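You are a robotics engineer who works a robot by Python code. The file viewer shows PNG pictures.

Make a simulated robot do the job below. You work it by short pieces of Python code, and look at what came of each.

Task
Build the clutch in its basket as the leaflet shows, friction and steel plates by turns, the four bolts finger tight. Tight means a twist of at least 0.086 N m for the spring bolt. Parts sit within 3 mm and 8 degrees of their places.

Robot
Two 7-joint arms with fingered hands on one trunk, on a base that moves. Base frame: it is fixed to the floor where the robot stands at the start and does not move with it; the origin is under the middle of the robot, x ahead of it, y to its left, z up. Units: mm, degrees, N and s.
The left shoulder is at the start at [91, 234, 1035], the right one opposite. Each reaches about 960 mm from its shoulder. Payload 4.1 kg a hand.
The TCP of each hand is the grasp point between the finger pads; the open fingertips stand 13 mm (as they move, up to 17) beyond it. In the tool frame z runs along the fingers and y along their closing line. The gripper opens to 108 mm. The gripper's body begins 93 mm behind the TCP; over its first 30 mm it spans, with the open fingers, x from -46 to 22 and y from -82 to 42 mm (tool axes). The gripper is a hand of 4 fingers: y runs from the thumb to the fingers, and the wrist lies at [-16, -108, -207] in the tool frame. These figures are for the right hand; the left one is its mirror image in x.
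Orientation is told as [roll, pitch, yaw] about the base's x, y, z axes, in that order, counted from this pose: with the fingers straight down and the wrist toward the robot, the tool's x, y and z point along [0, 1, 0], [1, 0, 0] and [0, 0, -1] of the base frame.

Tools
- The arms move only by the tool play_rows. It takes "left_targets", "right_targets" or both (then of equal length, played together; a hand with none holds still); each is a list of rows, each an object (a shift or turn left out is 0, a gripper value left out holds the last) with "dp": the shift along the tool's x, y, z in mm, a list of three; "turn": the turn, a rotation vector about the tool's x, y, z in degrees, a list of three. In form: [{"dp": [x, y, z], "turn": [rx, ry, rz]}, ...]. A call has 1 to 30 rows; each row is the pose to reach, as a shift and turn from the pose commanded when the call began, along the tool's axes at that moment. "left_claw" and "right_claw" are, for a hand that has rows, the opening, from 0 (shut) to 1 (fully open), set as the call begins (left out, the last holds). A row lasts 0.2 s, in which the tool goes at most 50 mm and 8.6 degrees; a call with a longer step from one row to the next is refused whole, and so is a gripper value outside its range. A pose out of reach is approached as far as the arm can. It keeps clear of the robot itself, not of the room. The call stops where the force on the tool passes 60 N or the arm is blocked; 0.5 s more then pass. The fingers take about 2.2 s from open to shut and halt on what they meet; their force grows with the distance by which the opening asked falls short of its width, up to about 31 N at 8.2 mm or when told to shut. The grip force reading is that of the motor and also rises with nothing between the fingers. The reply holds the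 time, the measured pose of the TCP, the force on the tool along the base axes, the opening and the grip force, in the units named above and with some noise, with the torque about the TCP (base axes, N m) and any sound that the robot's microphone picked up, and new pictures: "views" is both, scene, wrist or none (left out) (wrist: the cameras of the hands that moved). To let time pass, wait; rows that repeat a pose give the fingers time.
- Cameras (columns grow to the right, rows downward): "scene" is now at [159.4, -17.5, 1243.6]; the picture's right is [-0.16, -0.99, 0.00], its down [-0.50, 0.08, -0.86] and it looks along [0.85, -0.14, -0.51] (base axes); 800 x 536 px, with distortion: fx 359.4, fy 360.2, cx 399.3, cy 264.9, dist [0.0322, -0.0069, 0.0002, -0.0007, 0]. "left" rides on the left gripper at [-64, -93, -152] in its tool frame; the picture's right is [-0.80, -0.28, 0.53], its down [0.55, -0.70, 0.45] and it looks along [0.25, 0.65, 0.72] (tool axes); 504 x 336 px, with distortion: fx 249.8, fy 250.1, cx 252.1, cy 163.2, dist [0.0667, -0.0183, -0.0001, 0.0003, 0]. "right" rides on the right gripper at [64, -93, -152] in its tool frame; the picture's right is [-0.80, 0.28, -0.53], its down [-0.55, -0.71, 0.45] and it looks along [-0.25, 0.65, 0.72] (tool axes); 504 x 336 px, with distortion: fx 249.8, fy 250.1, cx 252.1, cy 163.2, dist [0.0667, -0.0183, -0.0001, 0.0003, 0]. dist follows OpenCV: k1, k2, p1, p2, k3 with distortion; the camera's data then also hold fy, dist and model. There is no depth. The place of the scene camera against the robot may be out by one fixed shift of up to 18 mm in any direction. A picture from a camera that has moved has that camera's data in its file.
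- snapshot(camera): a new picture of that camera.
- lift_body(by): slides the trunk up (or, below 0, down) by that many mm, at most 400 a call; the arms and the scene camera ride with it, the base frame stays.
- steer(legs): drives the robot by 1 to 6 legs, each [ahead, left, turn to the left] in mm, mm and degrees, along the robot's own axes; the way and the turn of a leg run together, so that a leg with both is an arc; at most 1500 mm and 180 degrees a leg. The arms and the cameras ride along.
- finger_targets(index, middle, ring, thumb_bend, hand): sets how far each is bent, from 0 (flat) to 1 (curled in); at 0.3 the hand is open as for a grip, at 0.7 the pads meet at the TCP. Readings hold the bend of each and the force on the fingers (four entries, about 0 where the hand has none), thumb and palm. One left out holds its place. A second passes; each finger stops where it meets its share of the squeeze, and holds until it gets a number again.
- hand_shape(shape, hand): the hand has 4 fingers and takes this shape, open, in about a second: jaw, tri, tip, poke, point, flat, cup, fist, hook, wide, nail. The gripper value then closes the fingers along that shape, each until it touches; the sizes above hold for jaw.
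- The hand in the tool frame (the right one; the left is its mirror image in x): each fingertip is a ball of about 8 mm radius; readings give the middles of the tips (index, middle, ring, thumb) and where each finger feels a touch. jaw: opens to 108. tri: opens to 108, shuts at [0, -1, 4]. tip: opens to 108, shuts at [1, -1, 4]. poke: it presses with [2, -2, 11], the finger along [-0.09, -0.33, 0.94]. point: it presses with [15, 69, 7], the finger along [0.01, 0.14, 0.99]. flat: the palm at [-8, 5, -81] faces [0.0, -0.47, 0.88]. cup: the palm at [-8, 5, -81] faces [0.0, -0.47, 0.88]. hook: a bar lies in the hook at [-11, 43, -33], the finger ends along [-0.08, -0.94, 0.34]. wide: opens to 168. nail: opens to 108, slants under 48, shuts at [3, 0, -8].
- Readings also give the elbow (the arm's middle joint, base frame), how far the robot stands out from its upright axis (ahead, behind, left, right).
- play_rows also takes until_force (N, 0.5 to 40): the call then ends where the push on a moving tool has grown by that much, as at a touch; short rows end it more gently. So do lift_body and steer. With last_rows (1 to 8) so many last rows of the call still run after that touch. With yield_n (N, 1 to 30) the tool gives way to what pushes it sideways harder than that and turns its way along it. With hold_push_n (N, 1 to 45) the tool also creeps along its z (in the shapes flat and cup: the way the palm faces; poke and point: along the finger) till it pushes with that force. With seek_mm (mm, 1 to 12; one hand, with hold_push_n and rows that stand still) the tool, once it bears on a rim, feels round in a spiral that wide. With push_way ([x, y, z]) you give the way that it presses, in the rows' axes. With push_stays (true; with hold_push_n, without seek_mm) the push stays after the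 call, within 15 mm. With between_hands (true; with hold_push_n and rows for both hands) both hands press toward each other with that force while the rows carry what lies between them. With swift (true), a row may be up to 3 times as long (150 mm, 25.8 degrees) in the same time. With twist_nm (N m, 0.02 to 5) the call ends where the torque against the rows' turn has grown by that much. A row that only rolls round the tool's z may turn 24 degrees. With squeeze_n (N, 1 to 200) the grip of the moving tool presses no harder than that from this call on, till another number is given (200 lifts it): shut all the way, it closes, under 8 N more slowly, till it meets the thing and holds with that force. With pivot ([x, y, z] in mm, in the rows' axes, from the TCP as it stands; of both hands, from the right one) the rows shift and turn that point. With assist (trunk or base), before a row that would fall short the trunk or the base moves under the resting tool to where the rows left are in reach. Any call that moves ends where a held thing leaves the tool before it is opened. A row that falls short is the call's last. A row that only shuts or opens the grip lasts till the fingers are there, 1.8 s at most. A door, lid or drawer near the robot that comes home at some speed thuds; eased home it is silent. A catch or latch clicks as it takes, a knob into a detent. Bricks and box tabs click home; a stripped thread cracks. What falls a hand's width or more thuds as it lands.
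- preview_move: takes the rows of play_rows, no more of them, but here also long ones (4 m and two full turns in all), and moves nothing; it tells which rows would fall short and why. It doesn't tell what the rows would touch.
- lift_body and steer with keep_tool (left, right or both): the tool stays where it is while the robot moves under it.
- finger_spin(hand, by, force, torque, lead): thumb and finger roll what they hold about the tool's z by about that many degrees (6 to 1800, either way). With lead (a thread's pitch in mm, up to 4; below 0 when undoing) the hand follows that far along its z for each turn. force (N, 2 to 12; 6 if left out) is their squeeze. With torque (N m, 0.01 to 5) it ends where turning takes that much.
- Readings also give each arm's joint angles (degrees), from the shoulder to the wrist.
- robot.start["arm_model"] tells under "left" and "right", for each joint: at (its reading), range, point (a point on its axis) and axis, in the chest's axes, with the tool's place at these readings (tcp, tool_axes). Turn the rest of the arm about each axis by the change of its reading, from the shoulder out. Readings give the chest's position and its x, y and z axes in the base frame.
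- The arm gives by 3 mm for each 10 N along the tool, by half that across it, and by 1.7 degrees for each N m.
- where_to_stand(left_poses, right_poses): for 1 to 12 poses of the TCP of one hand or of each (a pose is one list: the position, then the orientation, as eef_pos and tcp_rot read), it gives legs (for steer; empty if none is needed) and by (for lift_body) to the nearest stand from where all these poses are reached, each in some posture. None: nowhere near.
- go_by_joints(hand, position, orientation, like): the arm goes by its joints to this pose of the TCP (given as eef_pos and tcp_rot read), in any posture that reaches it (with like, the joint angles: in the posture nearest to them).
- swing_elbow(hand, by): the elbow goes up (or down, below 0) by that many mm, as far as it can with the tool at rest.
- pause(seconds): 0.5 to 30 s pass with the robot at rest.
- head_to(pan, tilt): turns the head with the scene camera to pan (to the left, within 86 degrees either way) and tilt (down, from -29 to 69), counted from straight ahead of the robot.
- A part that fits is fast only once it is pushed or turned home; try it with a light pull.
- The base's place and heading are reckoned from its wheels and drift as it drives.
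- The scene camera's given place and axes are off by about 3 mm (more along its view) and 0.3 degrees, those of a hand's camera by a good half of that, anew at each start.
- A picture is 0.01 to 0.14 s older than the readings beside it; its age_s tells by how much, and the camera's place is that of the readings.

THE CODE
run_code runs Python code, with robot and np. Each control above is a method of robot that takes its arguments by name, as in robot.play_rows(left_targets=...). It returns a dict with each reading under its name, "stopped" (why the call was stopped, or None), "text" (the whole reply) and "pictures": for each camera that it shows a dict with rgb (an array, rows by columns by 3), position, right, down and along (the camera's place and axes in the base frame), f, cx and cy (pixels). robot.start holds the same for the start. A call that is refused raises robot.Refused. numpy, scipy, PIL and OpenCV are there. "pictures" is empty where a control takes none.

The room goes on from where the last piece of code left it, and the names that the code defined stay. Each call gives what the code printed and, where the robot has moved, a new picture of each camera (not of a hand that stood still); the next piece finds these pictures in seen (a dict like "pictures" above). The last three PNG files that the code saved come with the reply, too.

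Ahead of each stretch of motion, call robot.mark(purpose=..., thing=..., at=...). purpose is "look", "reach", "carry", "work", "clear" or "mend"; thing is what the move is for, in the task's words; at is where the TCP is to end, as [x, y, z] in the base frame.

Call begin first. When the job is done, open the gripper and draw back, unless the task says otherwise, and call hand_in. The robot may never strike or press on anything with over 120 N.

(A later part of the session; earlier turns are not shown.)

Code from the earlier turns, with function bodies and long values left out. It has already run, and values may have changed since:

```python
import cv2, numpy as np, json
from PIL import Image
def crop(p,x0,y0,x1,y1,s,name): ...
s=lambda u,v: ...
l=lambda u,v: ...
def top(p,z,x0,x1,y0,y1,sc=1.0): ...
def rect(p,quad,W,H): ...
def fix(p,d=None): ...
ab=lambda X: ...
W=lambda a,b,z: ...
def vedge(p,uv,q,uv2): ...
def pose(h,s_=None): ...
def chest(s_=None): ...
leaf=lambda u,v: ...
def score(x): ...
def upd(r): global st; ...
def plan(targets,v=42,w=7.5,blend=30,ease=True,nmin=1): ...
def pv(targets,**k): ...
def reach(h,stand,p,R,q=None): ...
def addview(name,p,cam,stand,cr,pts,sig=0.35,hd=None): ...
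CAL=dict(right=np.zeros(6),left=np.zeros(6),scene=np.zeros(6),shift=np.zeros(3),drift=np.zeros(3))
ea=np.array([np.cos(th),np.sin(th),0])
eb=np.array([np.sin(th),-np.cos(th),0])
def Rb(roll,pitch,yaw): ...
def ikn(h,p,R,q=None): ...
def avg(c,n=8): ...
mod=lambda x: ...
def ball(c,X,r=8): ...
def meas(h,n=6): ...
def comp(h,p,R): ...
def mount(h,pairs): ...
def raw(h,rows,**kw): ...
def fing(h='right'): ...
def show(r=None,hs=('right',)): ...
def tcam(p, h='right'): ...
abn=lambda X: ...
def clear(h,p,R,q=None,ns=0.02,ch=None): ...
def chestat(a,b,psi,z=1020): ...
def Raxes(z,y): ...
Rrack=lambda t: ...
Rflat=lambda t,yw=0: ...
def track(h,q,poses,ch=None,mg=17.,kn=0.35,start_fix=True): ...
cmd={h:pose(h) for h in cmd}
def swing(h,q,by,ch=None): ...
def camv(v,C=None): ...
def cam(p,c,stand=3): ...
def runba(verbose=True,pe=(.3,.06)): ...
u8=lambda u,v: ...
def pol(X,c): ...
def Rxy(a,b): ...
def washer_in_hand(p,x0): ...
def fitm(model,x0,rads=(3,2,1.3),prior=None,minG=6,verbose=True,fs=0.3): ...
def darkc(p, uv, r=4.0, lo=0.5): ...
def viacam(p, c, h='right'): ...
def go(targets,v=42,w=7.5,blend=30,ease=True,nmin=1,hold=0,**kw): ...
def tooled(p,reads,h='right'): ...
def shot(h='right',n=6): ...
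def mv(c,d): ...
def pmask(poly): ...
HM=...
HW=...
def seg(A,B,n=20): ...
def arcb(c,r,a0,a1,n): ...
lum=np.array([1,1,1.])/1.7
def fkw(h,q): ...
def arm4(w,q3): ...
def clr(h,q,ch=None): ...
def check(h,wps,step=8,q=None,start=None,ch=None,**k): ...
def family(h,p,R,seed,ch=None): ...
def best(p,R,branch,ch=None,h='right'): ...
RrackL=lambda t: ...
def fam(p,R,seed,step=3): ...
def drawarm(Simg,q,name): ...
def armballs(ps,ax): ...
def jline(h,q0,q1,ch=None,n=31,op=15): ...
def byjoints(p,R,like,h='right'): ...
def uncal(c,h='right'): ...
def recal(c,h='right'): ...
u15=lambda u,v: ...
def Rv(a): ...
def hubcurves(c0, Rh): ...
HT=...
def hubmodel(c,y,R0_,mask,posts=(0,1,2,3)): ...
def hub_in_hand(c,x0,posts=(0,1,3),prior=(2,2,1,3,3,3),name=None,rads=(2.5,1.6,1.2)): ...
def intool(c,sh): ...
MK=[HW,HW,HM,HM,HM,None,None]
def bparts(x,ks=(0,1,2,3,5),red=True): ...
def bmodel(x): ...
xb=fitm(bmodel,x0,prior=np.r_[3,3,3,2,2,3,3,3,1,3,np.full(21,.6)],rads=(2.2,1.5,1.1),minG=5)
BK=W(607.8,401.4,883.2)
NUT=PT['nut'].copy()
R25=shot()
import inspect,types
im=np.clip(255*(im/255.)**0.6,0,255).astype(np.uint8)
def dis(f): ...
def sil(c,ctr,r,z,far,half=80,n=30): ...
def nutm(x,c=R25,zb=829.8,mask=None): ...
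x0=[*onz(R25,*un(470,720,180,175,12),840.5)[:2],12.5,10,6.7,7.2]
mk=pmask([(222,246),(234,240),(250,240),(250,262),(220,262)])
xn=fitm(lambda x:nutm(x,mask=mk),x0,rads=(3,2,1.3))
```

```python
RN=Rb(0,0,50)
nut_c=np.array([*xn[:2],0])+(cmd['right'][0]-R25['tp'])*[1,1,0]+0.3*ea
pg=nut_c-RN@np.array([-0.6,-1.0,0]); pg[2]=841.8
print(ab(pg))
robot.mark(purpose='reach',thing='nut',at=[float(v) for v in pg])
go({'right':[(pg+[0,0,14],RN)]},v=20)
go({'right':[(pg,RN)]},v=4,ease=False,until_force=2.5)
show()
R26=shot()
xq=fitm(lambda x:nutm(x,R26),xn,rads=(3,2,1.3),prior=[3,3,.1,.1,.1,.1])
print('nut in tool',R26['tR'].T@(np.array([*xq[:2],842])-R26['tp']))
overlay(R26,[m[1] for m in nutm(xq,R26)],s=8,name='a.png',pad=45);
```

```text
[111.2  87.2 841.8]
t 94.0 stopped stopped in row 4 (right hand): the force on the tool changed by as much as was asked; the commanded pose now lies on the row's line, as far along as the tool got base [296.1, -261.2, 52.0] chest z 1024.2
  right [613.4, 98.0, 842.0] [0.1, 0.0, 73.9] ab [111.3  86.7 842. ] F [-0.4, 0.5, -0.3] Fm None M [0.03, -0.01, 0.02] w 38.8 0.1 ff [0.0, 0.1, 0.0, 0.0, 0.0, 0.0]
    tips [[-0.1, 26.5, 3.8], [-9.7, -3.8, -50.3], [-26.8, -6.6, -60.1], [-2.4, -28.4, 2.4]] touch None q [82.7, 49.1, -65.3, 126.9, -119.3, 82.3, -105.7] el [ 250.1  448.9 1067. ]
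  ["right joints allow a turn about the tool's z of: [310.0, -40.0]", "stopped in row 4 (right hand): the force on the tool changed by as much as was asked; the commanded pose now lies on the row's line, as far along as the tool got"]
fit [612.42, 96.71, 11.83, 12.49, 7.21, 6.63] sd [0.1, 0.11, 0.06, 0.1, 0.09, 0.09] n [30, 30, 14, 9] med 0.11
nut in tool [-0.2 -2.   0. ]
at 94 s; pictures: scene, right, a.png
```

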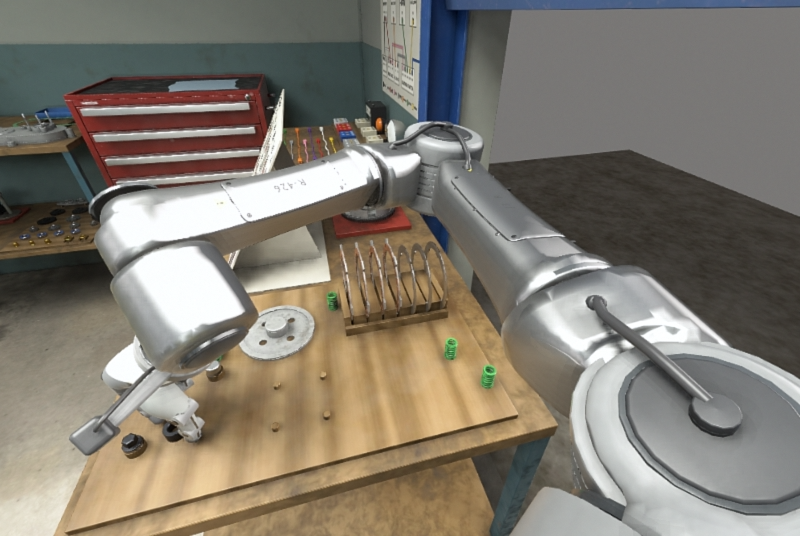

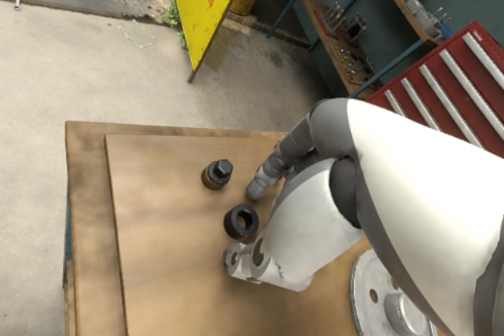

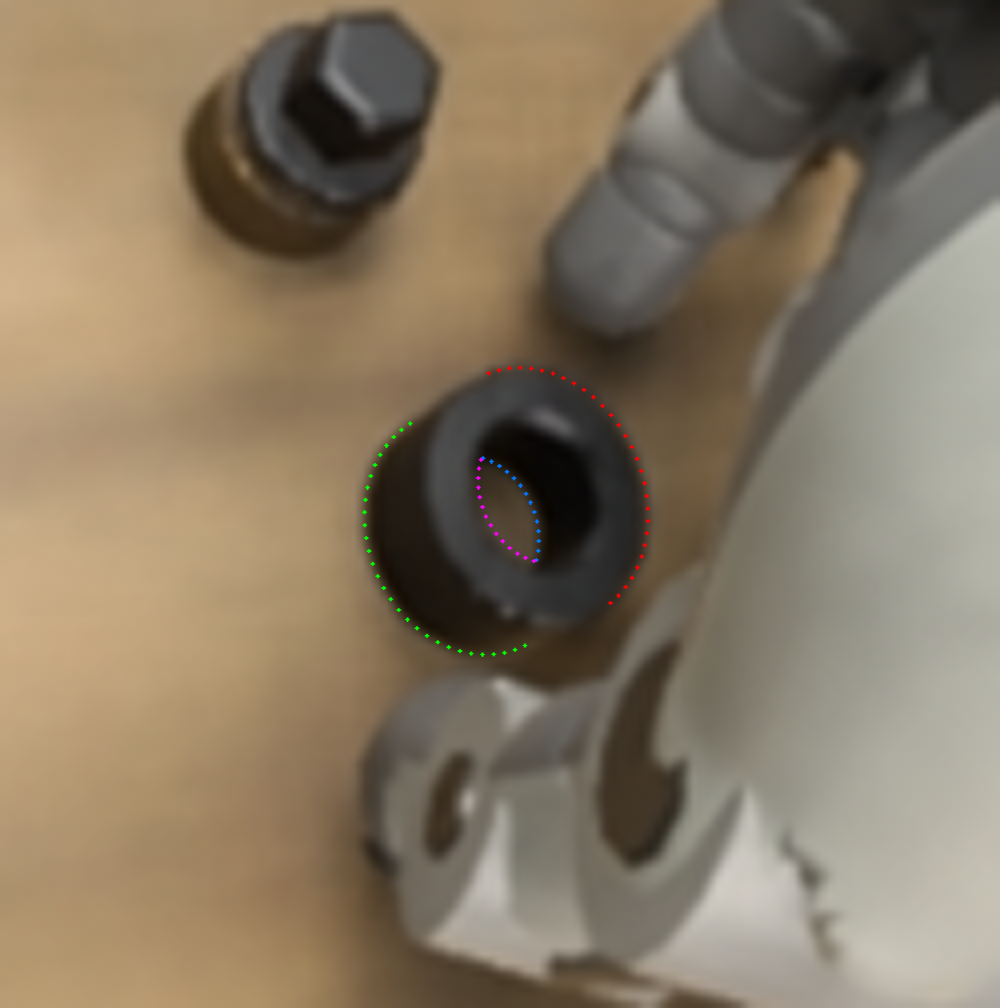

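```python
print(ab(cmd['right'][0]))
raw('right',[{'dp':[0,0,0]}],right_claw=0.0,squeeze_n=5)
show()
R27=shot()
crop(R27,195,150,300,280,8,'a.png');
wps=[(cmd['right'][0]+[0,0,40],RN),(W(190,260,975),Rb(0,0,48)),(W(330,390,978),Rb(0,0,25)),(W(500,401,960),Rb(0,0,5)),(W(590,401,935),Rb(0,0,0)),(W(607.8,401.4,915),Rb(0,0,0)),(W(607.8,401.4,880),Rb(0,0,0))]
check('right',wps)
```

```text
[111.2  87.2 842.1]
t 95.3 stopped None base [296.1, -261.2, 52.0] chest z 1024.2
  right [613.5, 98.0, 841.9] [0.1, 0.0, 73.9] ab [111.4  86.7 841.9] F [-0.2, 0.9, -0.4] Fm [-0.02, -0.06, 0.38] M [-0.03, 0.0, 0.0] w 19.9 5.2 ff [4.5, 0.0, 0.0, 0.0, 4.6, 0.0]
    tips [[0.9, 14.2, 4.3], [-8.9, -4.3, -52.8], [-26.5, -7.8, -61.7], [-0.5, -21.1, 3.4]] touch [[1.1, 9.2, 4.4], None, None, [-1.2, -13.8, 2.8]] q [82.7, 49.1, -65.3, 126.9, -119.3, 82.3, -105.7] el [ 250.1  448.9 1067. ]
  ["right joints allow a turn about the tool's z of: [310.0, -40.0]"]
0 [111.2  87.2 854.1] [  83.8   49.5  -64.4  126.6 -117.5   82.6 -106.4] 0 el [ 248.   448.9 1074.6] {}
8 [138.5 147.2 914.4] [  85.    63.1  -58.3  129.  -106.3   80.5 -114.6] 0 el [ 233.8  533.2 1111.5] {}
16 [174.3 225.5 956.5] [  81.5   80.4  -52.6  129.1  -95.3   75.2 -128.7] 0 el [ 187.4  639.  1131. ] {'door': 36}
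24 [230.5 297.6 975.9] [  76.1   94.2  -50.9  124.   -89.5   70.5 -139.5] 0 el [ 129.3  709.7 1142.8] {'door': 19}
32 [300.7 362.8 977.4] [  71.9  101.3  -52.8  115.7  -89.5   67.8 -143.7] 0 el [  93.9  738.9 1149.5] {'door': 13}
40 [387.8 393.7 971.9] [  71.4   97.1  -55.   102.3  -95.    69.8 -142.9] 0 el [ 116.2  724.3 1137.4] {'door': 19}
48 [482.9 399.8 961.6] [  73.9   87.   -57.2   84.7 -102.7   73.  -141.5] 0 el [ 163.2  679.9 1117.5] {'door': 40}
56 [575.5 401.  937.9] [  75.9   75.6  -59.1   62.7 -107.3   70.7 -147.2] 0 el [ 205.2  620.  1096.1] {}
62 [607.8 401.4 880. ] [  72.5   70.6  -59.9   54.7 -108.3   64.5 -149.4] 0 el [ 218.6  598.  1068. ] {}
worst {'leaf': 53, 'rack': 63, 'door': 10, 'post': 114, 'bench': 61} err 0.0 dq 3.0 end q [  72.5   70.6  -59.9   54.7 -108.3   64.5 -149.4] el [ 218.6  598.  1068. ]
at 95 s; pictures: scene, right, a.png
```

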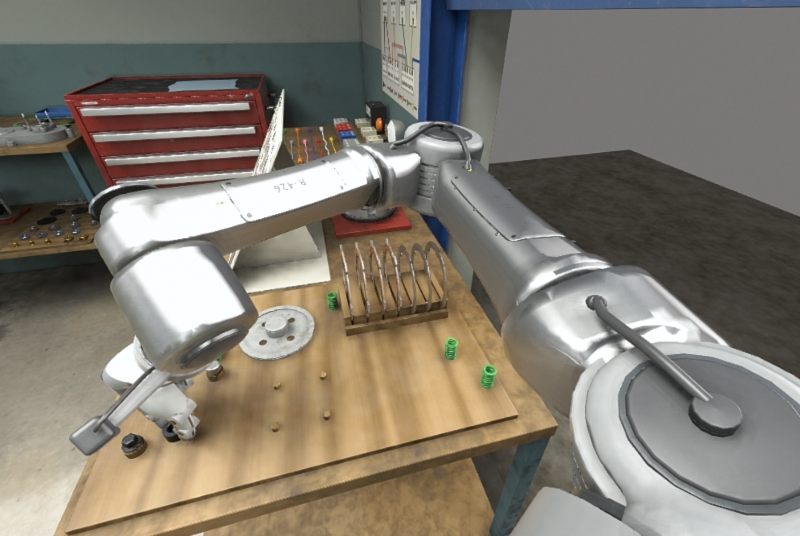

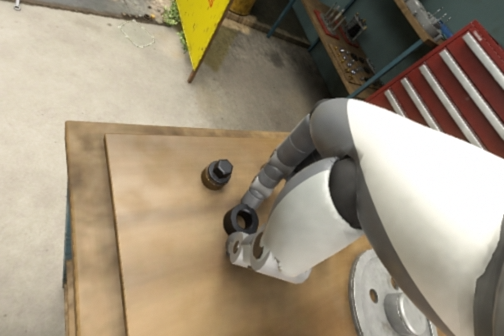

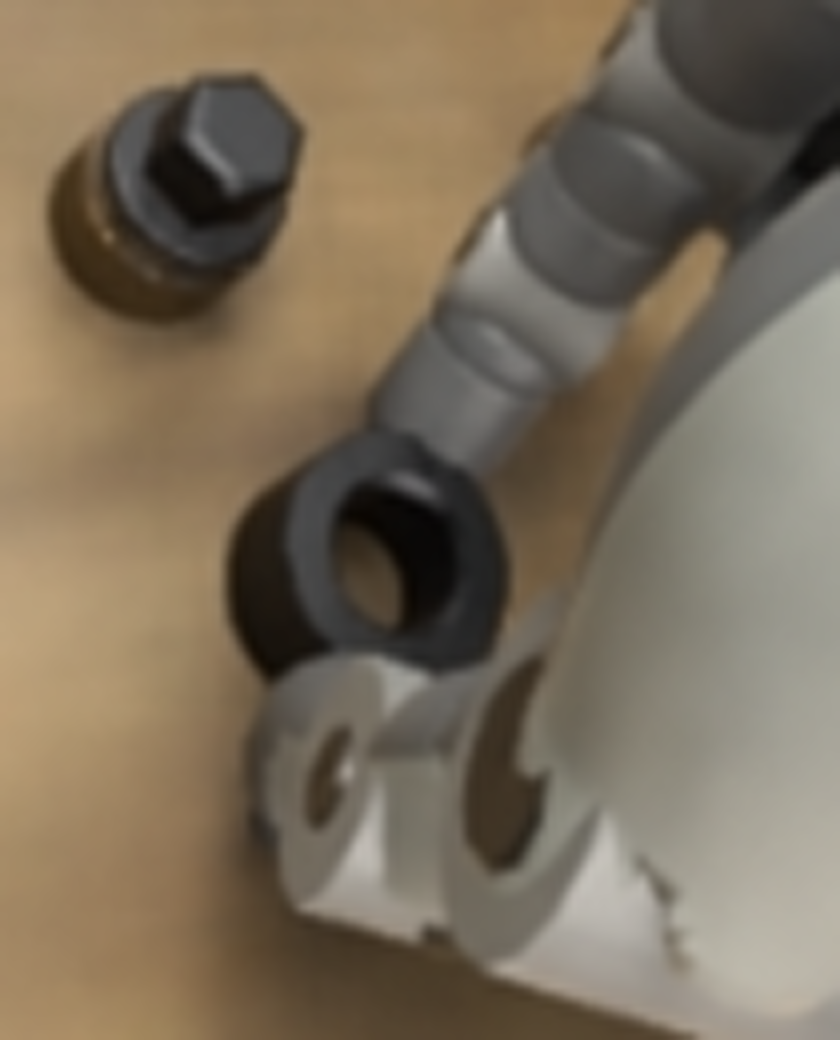

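```python
p0=cmd['right'][0]
for y1,y2,y3,b2,z2 in [(55,40,15,380,970),(60,45,20,370,970),(50,35,10,360,968)]:
    wps=[(p0+[0,0,40],RN),(W(185,255,968),Rb(0,0,y1)),(W(330,b2,z2),Rb(0,0,y2)),(W(480,400,955),Rb(0,0,y3)),(W(590,401,935),Rb(0,0,0)),(W(607.8,401.4,925),Rb(0,0,0))]
    check('right',wps,step=100)
```

```text
0 [111.2  87.2 853.9] [  83.8   49.5  -64.5  126.6 -117.5   82.6 -106.3] 0 el [ 248.   448.9 1074.5] {}
59 [607.8 401.4 925. ] [  76.4   70.9  -59.    53.  -108.    68.5 -151.7] 0 el [ 218.7  593.1 1086.5] {}
worst {'leaf': 54, 'rack': 58, 'door': 24, 'post': 114, 'bench': 61} err 0.0 dq 3.4 end q [  76.4   70.9  -59.    53.  -108.    68.5 -151.7] el [ 218.7  593.1 1086.5]
0 [111.2  87.2 854. ] [  83.8   49.5  -64.5  126.6 -117.5   82.6 -106.4] 0 el [ 248.   448.9 1074.6] {}
58 [607.8 401.4 925. ] [  75.3   70.5  -56.4   53.1 -109.6   69.4 -152. ] 0 el [ 219.4  592.9 1082.1] {}
worst {'leaf': 54, 'rack': 58, 'door': 29, 'post': 114, 'bench': 61} err 0.1 dq 3.3 end q [  75.3   70.5  -56.4   53.1 -109.6   69.4 -152. ] el [ 219.4  592.9 1082.1]
0 [111.2  87.2 854. ] [  83.8   49.5  -64.5  126.6 -117.5   82.6 -106.3] 0 el [ 248.   448.9 1074.5] {}
58 [607.8 401.4 925. ] [  76.7   71.   -59.8   53.  -107.6   68.3 -151.6] 0 el [ 218.6  593.1 1087.8] {}
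worst {'leaf': 54, 'rack': 56, 'door': 26, 'post': 114, 'bench': 61} err 0.0 dq 3.4 end q [  76.7   71.   -59.8   53.  -107.6   68.3 -151.6] el [ 218.6  593.1 1087.8]
at 95 s; pictures: none, as the robot has not moved
```

```python
RK=Rb(0,0,0)
nt=np.array([0,-2.3,0])
pk=np.array([*BK[:2],922])-RK@nt
wps=[(p0+[0,0,40],RN),(W(185,255,972),Rb(0,0,60)),(W(330,370,975),Rb(0,0,45)),(W(480,400,960),Rb(0,0,20)),(W(595,401,940),Rb(0,0,0)),(pk,RK)]
check('right',wps,step=100)
robot.mark(purpose='carry',thing='nut',at=[float(BK[0]),float(BK[1]),882.])
go({'right':wps},v=36)
show()
R28=shot()
crop(R28,150,120,330,290,6,'a.png');
```

```text
0 [111.2  87.2 854. ] [  83.8   49.5  -64.5  126.6 -117.5   82.6 -106.3] 0 el [ 248.   448.9 1074.5] {}
59 [610.1 401.4 922. ] [  75.    70.1  -56.1   52.4 -109.8   69.1 -152.3] 0 el [ 220.3  591.  1080.1] {}
worst {'leaf': 53, 'rack': 63, 'door': 26, 'post': 113, 'bench': 61} err 0.1 dq 3.1 end q [  75.    70.1  -56.1   52.4 -109.8   69.1 -152.3] el [ 220.3  591.  1080.1]
t 100.9 stopped None base [296.1, -261.2, 52.0] chest z 1025.2
  right [1196.5, 15.1, 922.5] [0.1, 0.0, 23.9] ab [610.2 399.6 922.5] F [0.1, 0.9, 0.2] Fm None M [0.01, -0.06, -0.01] w 21.2 5.0 ff [4.6, 0.0, 0.0, 0.1, 4.5, 0.0]
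    tips [[0.9, 14.2, 4.3], [-9.3, -3.8, -61.1], [-26.7, -6.1, -68.6], [-1.0, -20.5, 1.9]] touch [[-0.2, 10.0, 4.1], None, None, [-1.7, -14.0, 1.9]] q [76.4, 71.0, -59.2, 53.1, -108.0, 68.2, -151.5] el [ 218.4  593.3 1087.6]
  ["right joints allow a turn about the tool's z of: [70.0, -10.0]"]
at 101 s; pictures: scene, right, a.png
```

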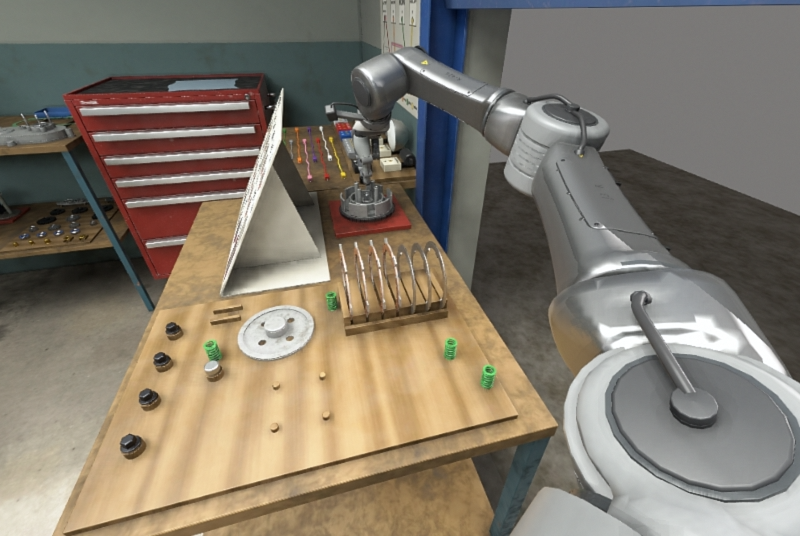

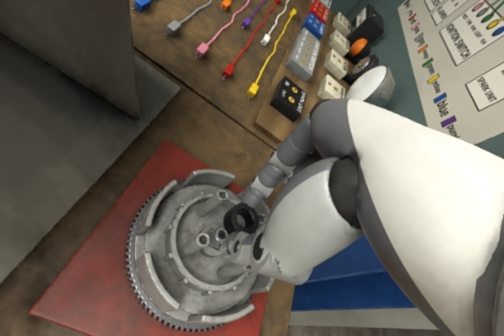

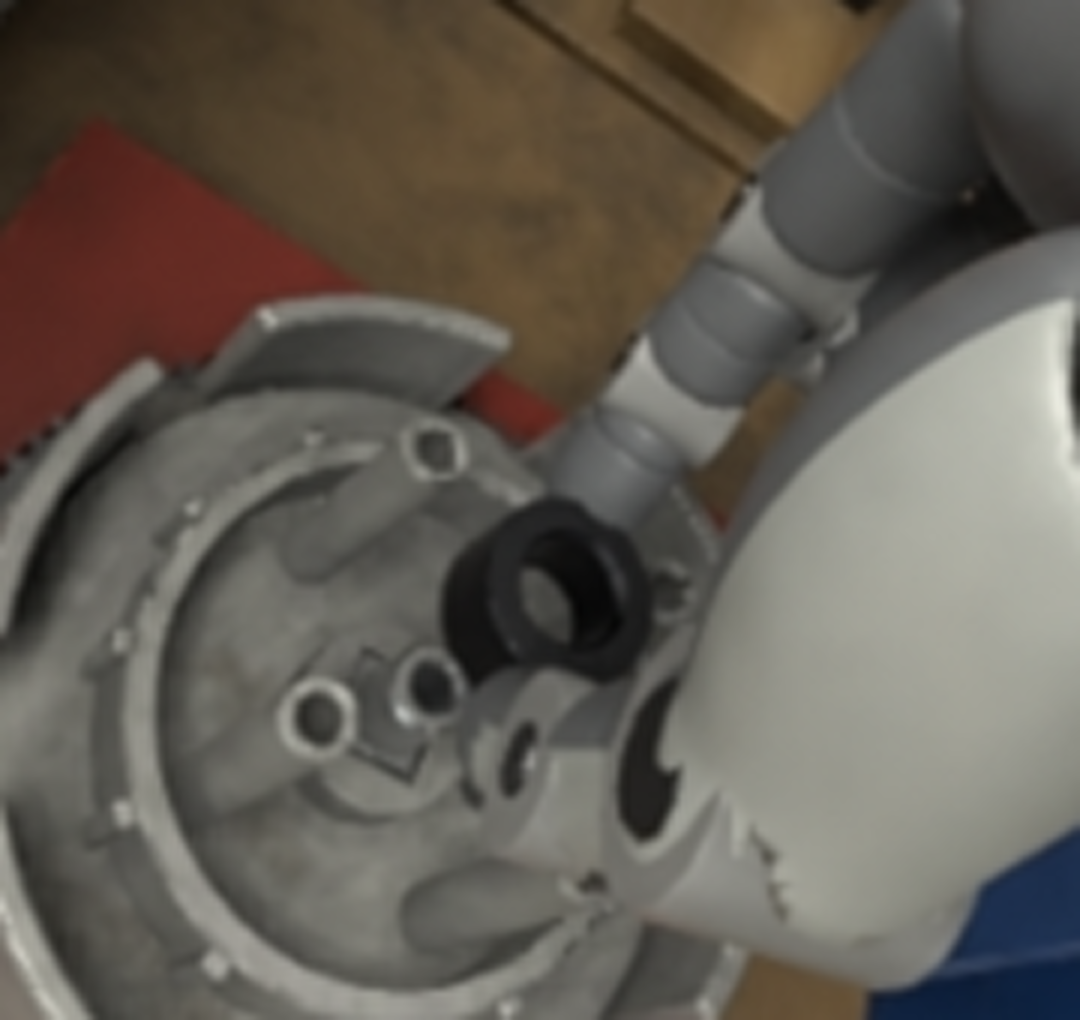

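```python
print(np.round(xb,2).tolist(), ab([*xb[:2],0]))
Bp=bparts(xb)
print([(len(b),type(b)) for b in Bp][:3],len(Bp))
for b in Bp: print(np.array(b[0]).shape, b[1] if len(b)>1 else None)
print(HM.shape,HT.shape,HW.shape, HM.sum(),HT.sum(),HW.sum(), MK.sum() if hasattr(MK,'sum') else MK)
ims=[(R28['rgb']*(1-0.5*m[...,None].astype(bool))).astype(np.uint8) for m in (HM,HT,HW)]
tile(ims,'a.png')
hc_=hubcurves(np.array([*BK[:2],856.]),np.eye(3)); print(type(hc_), len(hc_), [ (k, np.array(v).shape) for k,v in (hc_.items() if isinstance(hc_,dict) else enumerate(hc_))])
```

```text
[1194.44, 12.27, 883.67, 57.62, 61.38, 835.23, 87.02, 85.98, 0.38, 883.6, 0.28, -0.35, -0.11, 0.17, -0.03, 0.67, 0.38, 0.45, -0.18, 0.33, 0.74, 0.36, -0.16, -0.21, -0.36, -0.11, -0.39, -0.2, -0.86, -0.19, -0.36] [607.2 401.3   0. ]
[(10, <class 'numpy.ndarray'>), (10, <class 'numpy.ndarray'>), (10, <class 'numpy.ndarray'>)] 12
(3,) [1240.7   52.7  883.7]
(3,) [1237.8   50.2  883.7]
(3,) [1182.6   72.5  883.7]
(3,) [1183.3   68.8  883.7]
(3,) [1136.3   32.1  883.7]
(3,) [1139.9   30.9  883.7]
(3,) [1148.2  -28.1  883.7]
(3,) [1151.1  -25.7  883.7]
(3,) [1252.5   -7.6  883.7]
(3,) [1249.    -6.3  883.7]
(3,) [1098.9   64.5  835.2]
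(3,) [1088.5   37.7  835.2]
(336, 504) (336, 504) (336, 504) 47383 46244 48320 [array([[0, 0, 0, ..., 0, 0, 0],
       [0, 0, 0, ..., 0, 0, 0],
       [0, 0, 0, ..., 0, 0, 0],
       ...,
       [0, 0, 0, ..., 1, 1, 1],
       [0, 0, 0, ..., 1, 1, 1],
       [0, 0, 0, ..., 1, 1, 1]], shape=(336, 504), dtype=uint8), array([[0, 0, 0, ..., 0, 0, 0],
       [0, 0, 0, ..., 0, 0, 0],
       [0, 0, 0, ..., 0, 0, 0],
       ...,
       [0, 0, 0, ..., 1, 1, 1],
       [0, 0, 0, ..., 1, 1, 1],
       [0, 0, 0, ..., 1, 1, 1]], shape=(336, 504), dtype=uint8), array([[0, 0, 0, ..., 0, 0, 0],
       [0, 0, 0, ..., 0, 0, 0],
       [0, 0, 0, ..., 0, 0, 0],
       ...,
       [0, 0, 0, ..., 1, 1, 1],
       [0, 0, 0, ..., 1, 1, 1],
       [0, 0, 0, ..., 1, 1, 1]], shape=(336, 504), dtype=uint8), array([[0, 0, 0, ..., 0, 0, 0],
       [0, 0, 0, ..., 0, 0, 0],
       [0, 0, 0, ..., 0, 0, 0],
       ...,
       [0, 0, 0, ..., 1, 1, 1],
       [0, 0, 0, ..., 1, 1, 1],
       [0, 0, 0, ..., 1, 1, 1]], shape=(336, 504), dtype=uint8), array([[0, 0, 0, ..., 0, 0, 0],
       [0, 0, 0, ..., 0, 0, 0],
       [0, 0, 0, ..., 0, 0, 0],
       ...,
       [0, 0, 0, ..., 1, 1, 1],
       [0, 0, 0, ..., 1, 1, 1],
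       [0, 0, 0, ..., 1, 1, 1]], shape=(336, 504), dtype=uint8), None, None]
<class 'dict'> 4 [('fl', (90, 3)), ('dr', (72, 3)), ('posts', (4, 14, 3)), ('sq', (4, 7, 3))]
at 101 s; pictures: a.png
```

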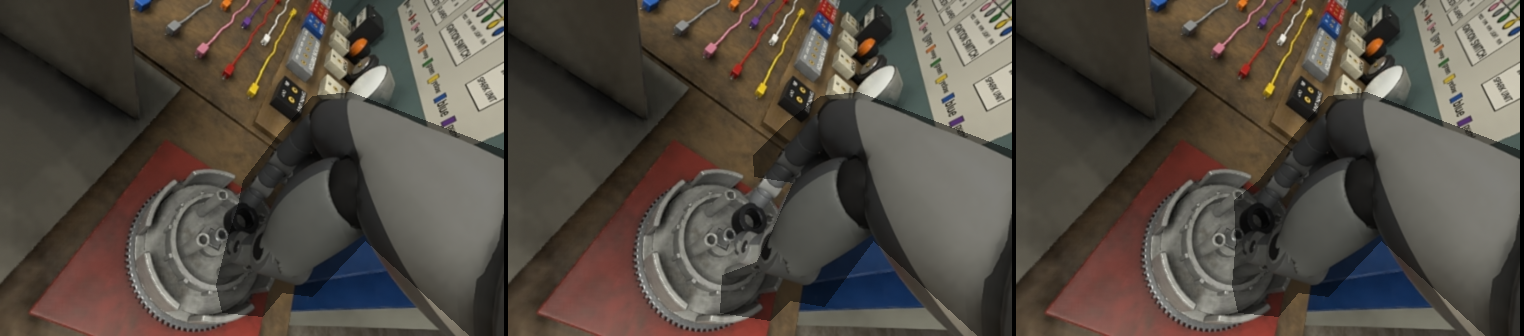

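```python
B0=np.array([*xb[:2],0.])
def bfit(c,mask,ks=(0,1,2,3,5),extra=(),d0=(0,0,0),prior=(5,5,5),name=None,rads=(2.5,1.6,1.2),red=True):
    Bp=bparts(xb,ks,red)
    def m(d): return [(c,b+d,None,mask) for b in Bp]+[(c,e[0]+d,e[1],mask) for e in extra]
    d=fitm(m,np.array(d0,float),rads=rads,prior=prior)
    if name: overlay(c,[q[1] for q in m(d)],s=4,name=name)
    return d
d28=bfit(R28,HM,name='a.png')
print('basket axis',ab(B0+d28),'tcp',ab(R28['tp']))
# shaft top
def sh(x): return [(R28,circ([x[0],x[1],883.6+d28[2]],x[2],24),-lum,None)]
xs=fitm(sh,[*(B0+d28)[:2],3.3],rads=(1.5,1.0)); print(ab([*xs[:2],0]))
# nut in tool
Tc=tcam(R28['raw']); 
def nutT(x,c,mask=None):
    Rn=Rxy(x[3],x[4]); ctr=np.array(x[:3]); v=Rn.T@(ctr-c['position']); a0=np.degrees(np.arctan2(v[1],v[0]))
    f=lambda r,z,a,hf,n: ctr+circ([0,0,z],r,n,a0=a-hf,a1=a+hf)@Rn.T
    return [(c,f(11.83,0,a0,85,30),lum,mask),(c,f(11.83,12.5,a0+180,85,30),lum,mask),(c,f(7.2,12.5,a0,45,12),-lum,mask),(c,f(6.62,0,a0+180,40,12),-lum,mask)]
for nm,sh_ in (('27',R27),('28',R28)):
    Tc=tcam(sh_['raw'])
    mk=pmask([(224,231),(245,229),(262,232),(262,260),(220,260)])|pmask([(240,200),(262,200),(262,214),(252,211),(240,205)])
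    xt=fitm(lambda x:nutT(x,Tc,mk),[0,-2.3,0,0,0],rads=(2,1.3),prior=(2,2,0.5,4,4))
    overlay(Tc,[m[1] for m in nutT(xt,Tc)],s=14,name='n%s.png'%nm)
```

```text
fit [-0.58, 0.21, -0.69] sd [0.13, 0.1, 0.38] n [10, 10, 10, 10, 10, 10, 8, 5, 0, 0, 12, 3] med 0.2
basket axis [606.8 400.9  -0.7] tcp [610.1 400.  922.1]
fit [1193.87, 12.51, 3.54] sd [0.18, 0.2, 0.14] n [24] med 0.1
[606.8 400.9   0. ]
fit [0.11, -2.29, -0.13, -2.04, -0.29] sd [0.31, 0.31, 0.46, 0.97, 1.44] n [14, 16, 12, 8] med 0.1
fit [0.43, -1.5, -0.09, -1.29, -1.81] sd [0.26, 0.3, 0.46, 0.9, 1.15] n [15, 16, 12, 12] med 0.11
at 101 s; pictures: a.png, n27.png, n28.png
```

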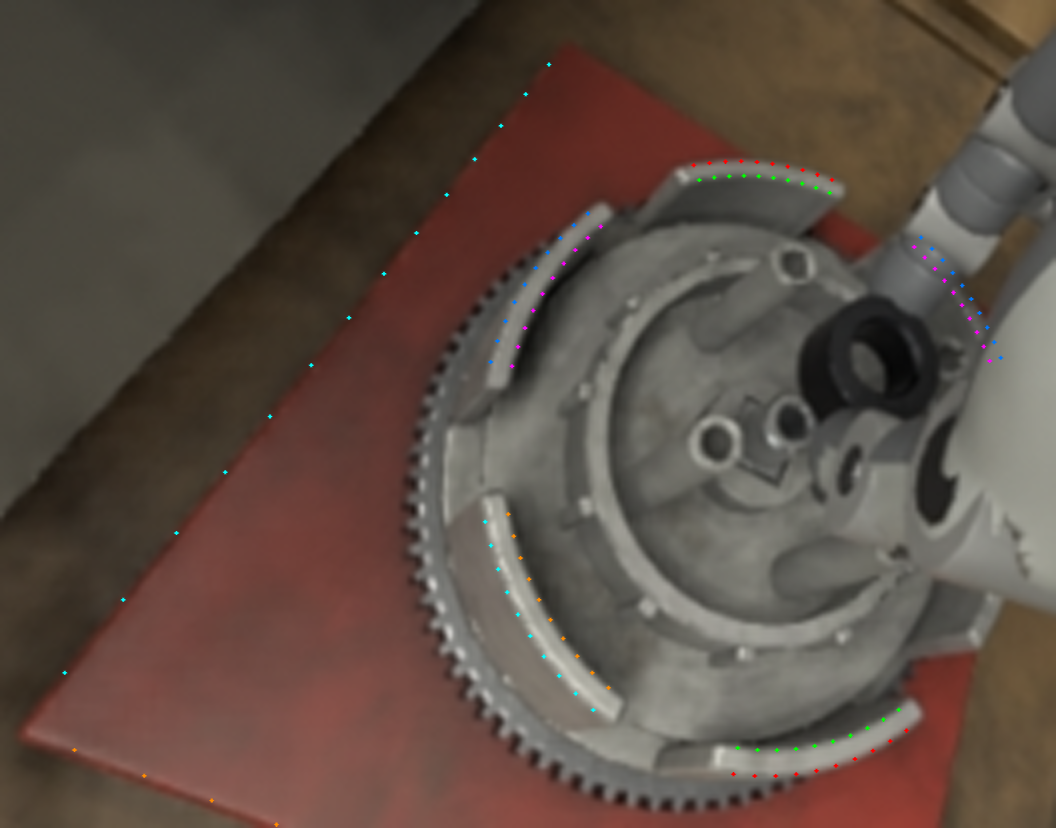

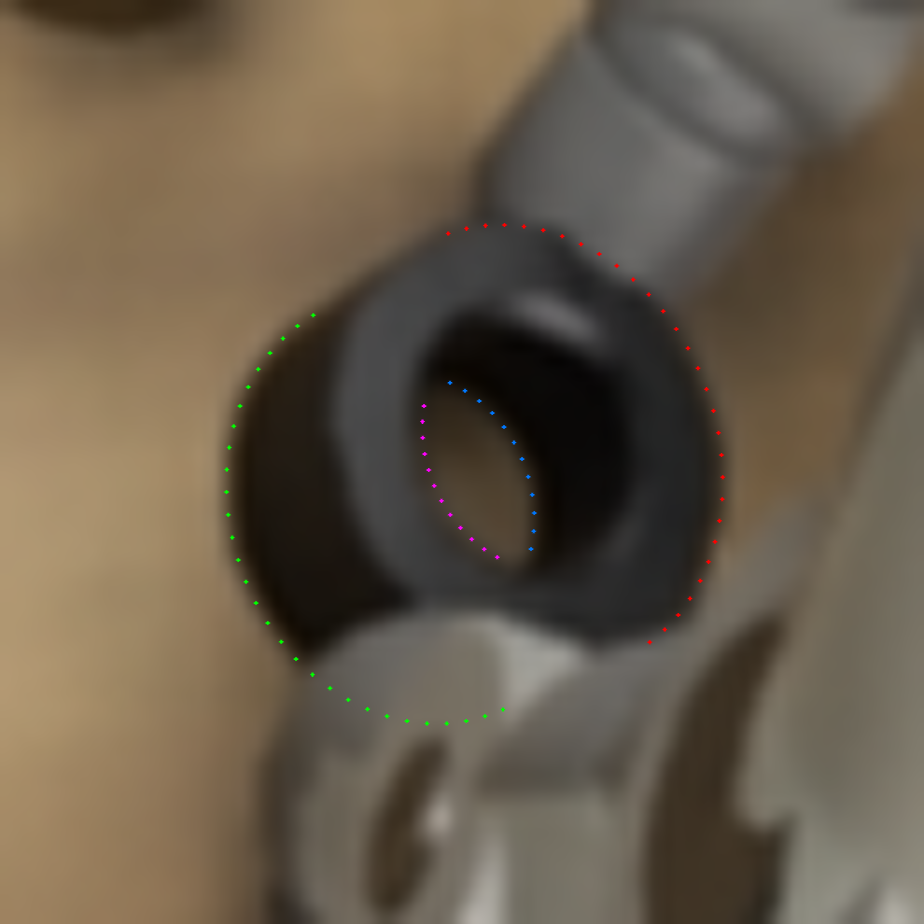

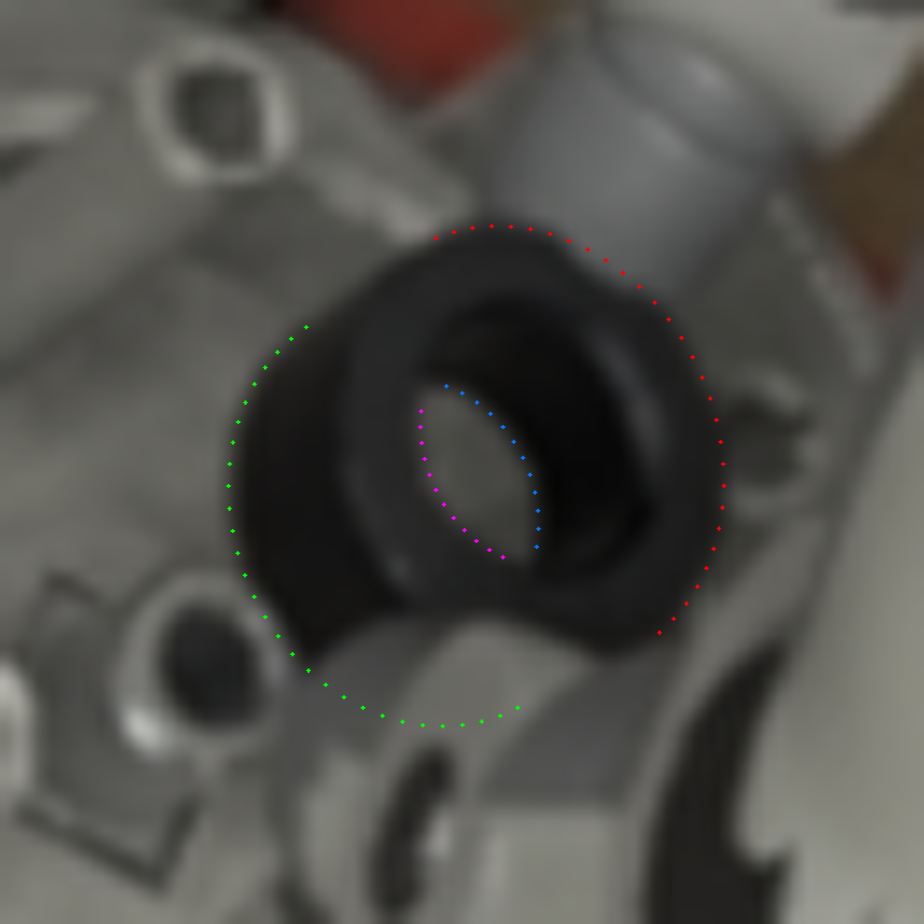

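```python
nb=R28['tp']+R28['tR']@np.array([0.1,-1.5,12.4])
dcor=(B0+d28-nb)*[1,1,0]; print(dcor@ea,dcor@eb)
p1=cmd['right'][0]+dcor; p1[2]=899
go({'right':[(p1+[0,0,10],RK),(p1,RK)]},v=12,blend=5)
p2=p1.copy(); p2[2]=880
go({'right':[(p2,RK)]},v=2.5,ease=False,until_force=2.5)
show(); print(ab(cmd['right'][0]))
R29=shot()
crop(R29,170,150,310,280,7,'a.png');
```

```text
-1.8100641929830312 0.9608119763459021
t 104.1 stopped None base [296.1, -261.2, 52.0] chest z 1025.2
  right [1195.9, 12.2, 880.5] [0.1, -0.1, 23.9] ab [608.5 402.  880.5] F [1.7, 0.6, 0.7] Fm None M [0.02, -0.05, 0.02] w 18.3 4.6 ff [5.8, 0.0, 0.1, 0.1, 3.9, 0.0]
    tips [[0.0, 16.2, 4.2], [-9.1, -3.4, -61.6], [-26.9, -4.9, -69.7], [-0.2, -18.5, 2.6]] touch [[0.3, 10.9, 4.6], None, None, [-0.5, -11.8, 2.7]] q [72.5, 71.1, -59.8, 55.5, -108.4, 64.5, -148.8] el [ 216.8  603.5 1068.5]
  ["right joints allow a turn about the tool's z of: [70.0, -10.0]"]
[608.3 402.4 880. ]
at 104 s; pictures: scene, right, a.png
```

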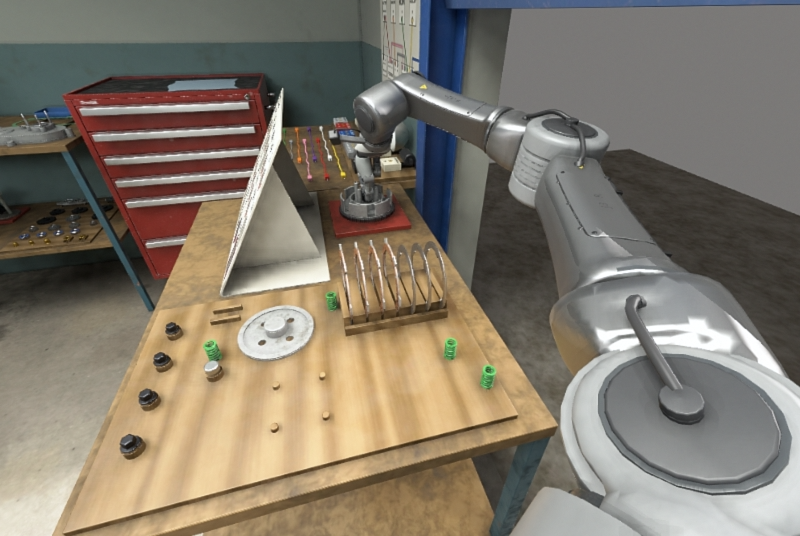

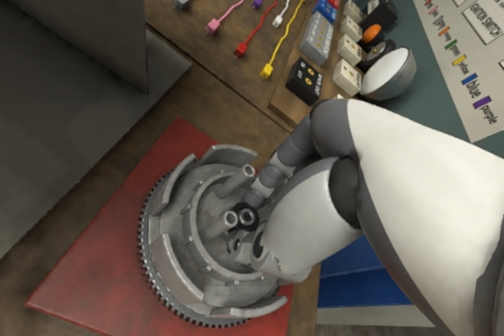

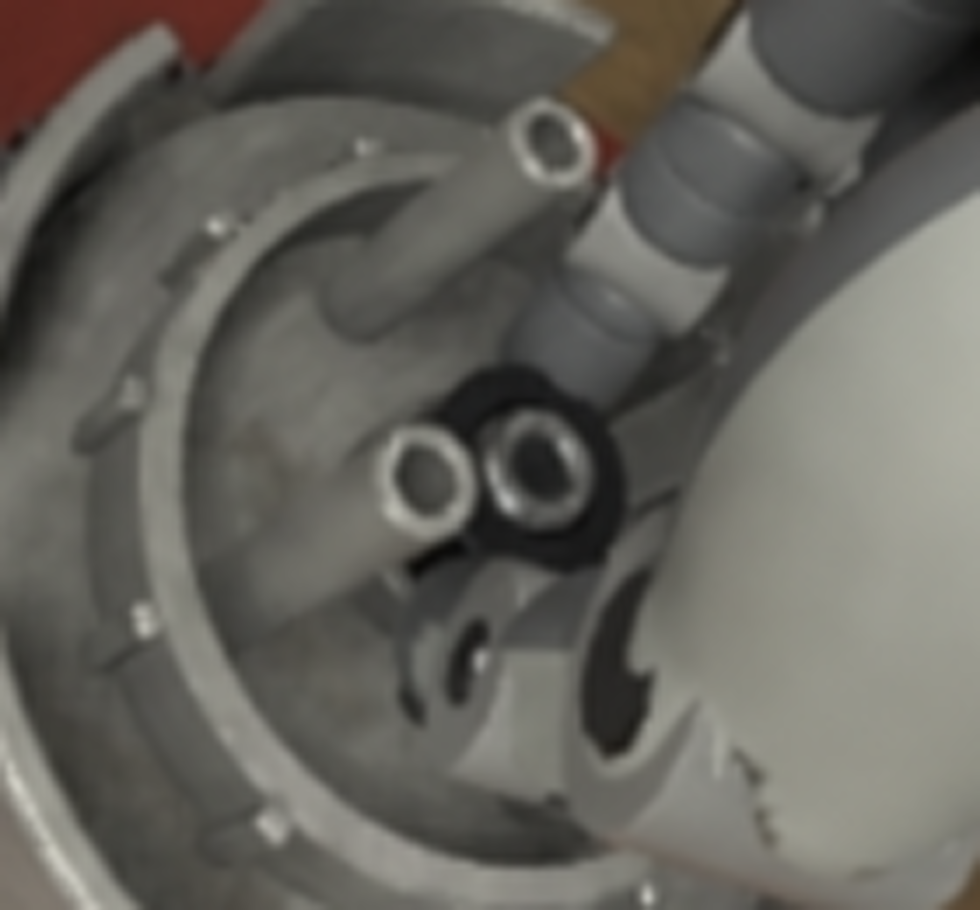

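```python
raw('right',[{'dp':[0,0,1.2*(i+1)]} for i in range(3)],until_force=2.5)
show(); print(ab(cmd['right'][0]))
R30=shot()
d30=bfit(R30,HM,name='a.png')
print('basket axis',ab(B0+d30),'tcp',ab(R30['tp']))
im=crop(R30,215,190,275,250,14); Image.fromarray(np.clip(255*(im/255.)**0.6,0,255).astype(np.uint8)).save('b.png')
```

```text
t 105.4 stopped stopped in row 3 (right hand): the force on the tool changed by as much as was asked; the commanded pose now lies on the row's line, as far along as the tool got base [296.1, -261.2, 52.0] chest z 1025.1
  right [1196.3, 12.1, 880.2] [0.1, -0.1, 23.9] ab [608.8 402.2 880.2] F [0.9, 0.1, 0.2] Fm None M [-0.01, -0.04, 0.0] w 17.2 5.4 ff [5.2, 0.1, 0.1, 0.1, 4.2, 0.1]
    tips [[0.0, 16.2, 4.2], [-9.1, -3.4, -61.6], [-26.9, -4.9, -69.7], [-0.2, -18.5, 2.6]] touch [[0.2, 11.4, 5.7], None, None, [-0.8, -11.2, 3.6]] q [72.5, 71.0, -59.8, 55.3, -108.4, 64.5, -149.0] el [ 216.2  599.6 1069.1]
  ["right joints allow a turn about the tool's z of: [70.0, -10.0]", 'heard: snap', "stopped in row 3 (right hand): the force on the tool changed by as much as was asked; the commanded pose now lies on the row's line, as far along as the tool got"]
[608.8 402.2 880.2]
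fit [0.32, -0.14, -0.54] sd [0.1, 0.08, 0.23] n [10, 10, 10, 10, 10, 10, 8, 2, 0, 0, 13, 4] med 0.19
basket axis [607.4 401.6  -0.5] tcp [608.7 402.2 880.2]
at 105 s; pictures: scene, a.png, b.png
```

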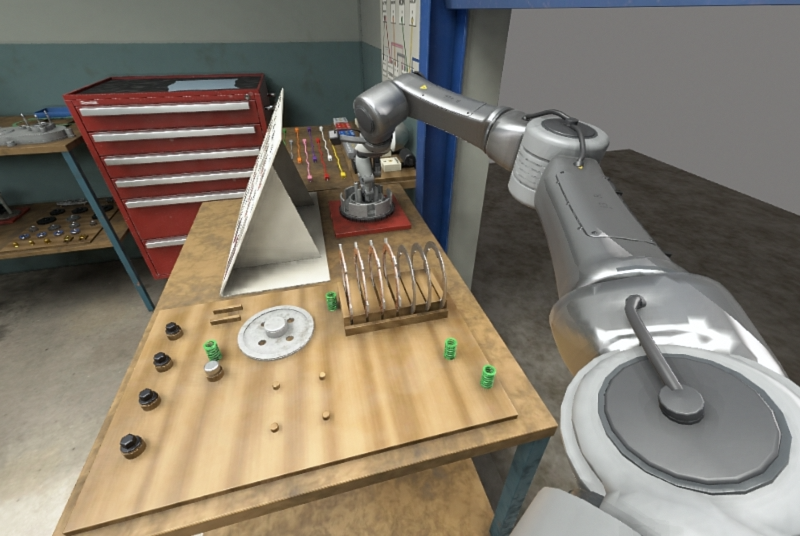

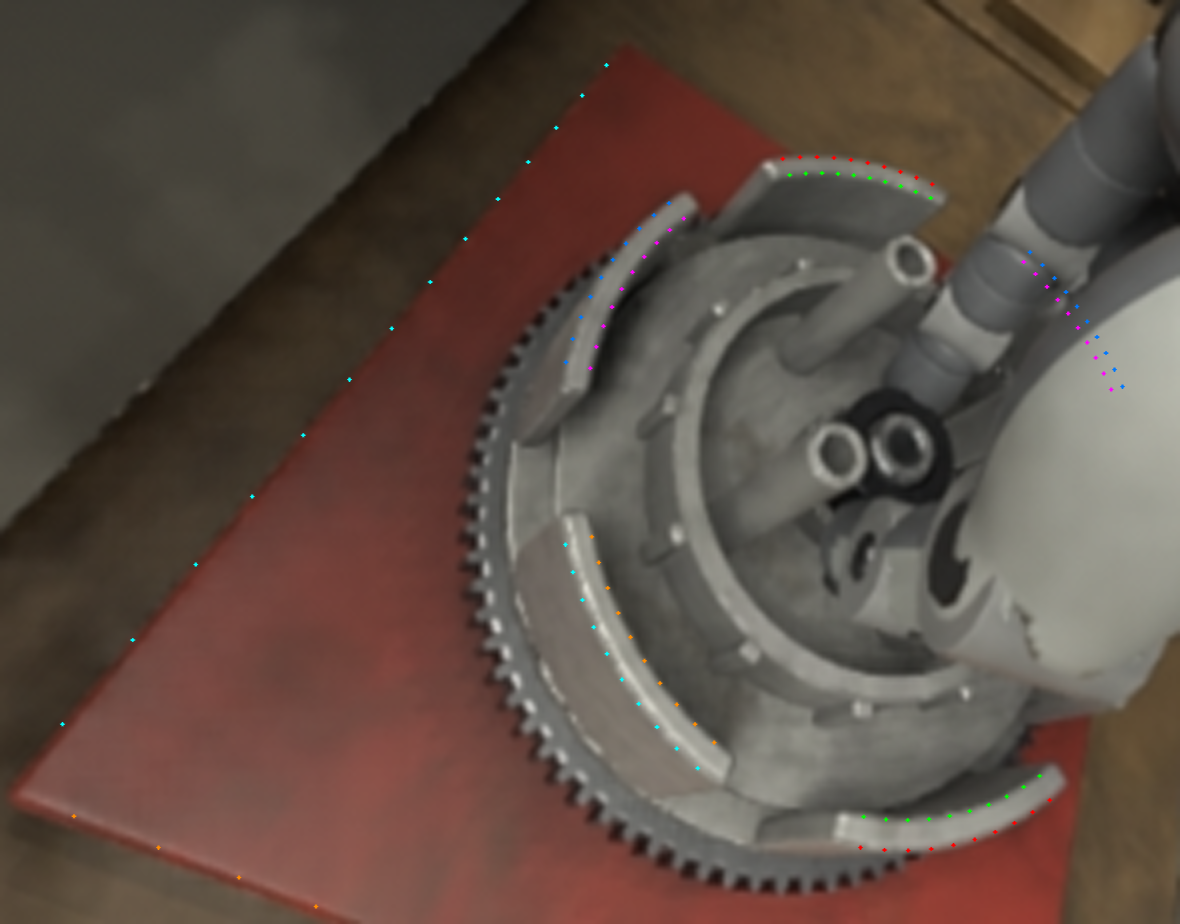

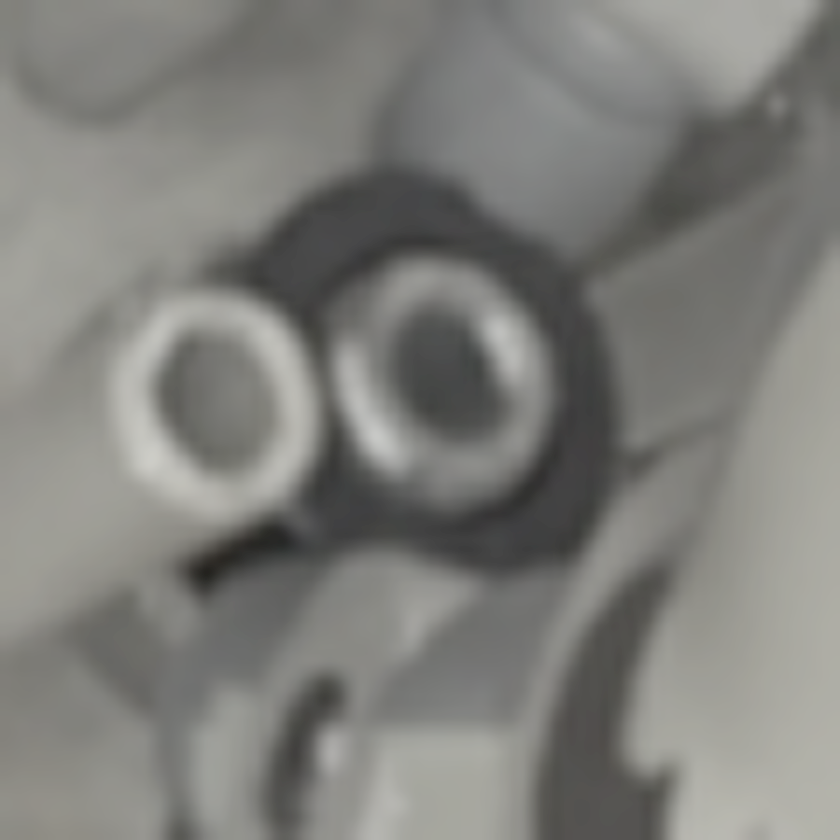

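```python
S30=cam(avg('scene',12),'scene')
print(ab(S30['position']))
crop(S30,325,225,465,345,9,'a.png');
for nm in ['R1','R3','R4','R5','R6','R7','R8','R14','R15','R16','R17','R18','R23','R24','R25']:
    c=globals()[nm]
    if 'position' in c:
        X=W(265,383,900); d=np.array(c['along'])@(X-np.array(c['position']))
        print(nm,ab(np.array(c['position'])),round(float(d)),proj(c,X)[0])
```

```text
[-185.6  282.5 1238.1]
R1 [-236.   224.9 1222.9] 561 [290.8  54.3]
R3 [  52.2  248.9 1221.9] 368 [294.6 277.9]
R4 [ -24.2   97.8 1032.3] 343 [440.6 195.5]
R5 [-21.9  96.7 987.3] 309 [484.3 185.2]
R6 [ -26.4  130.  1016.4] 310 [462.  212.9]
R7 [  16.6  188.9 1048.8] 210 [480.7 431.6]
R8 [ 468.9  341.6 1081.4] 9 [ 5.2e+07 -1.1e+08]
R14 [  25.5  292.1 1143.6] 308 [321.6 289.6]
R15 [ 144.7  449.8 1114.2] 143 [189.1 548.4]
R16 [ 145.   451.6 1025.7] 80 [293.4 654.3]
R17 [ 144.8  451.8 1026. ] 80 [293.  654.2]
R18 [ 126.1  468.  1003.2] 89 [425.5 609.7]
R23 [ 474.7  425.9 1089.6] 18 [4172084.4 -922402.3]
R24 [ 143.9  352.4 1139.5] 127 [ 65.7 598.3]
R25 [   0.6  115.  1043.5] 174 [540.1 562.8]
at 105 s; pictures: a.png
```

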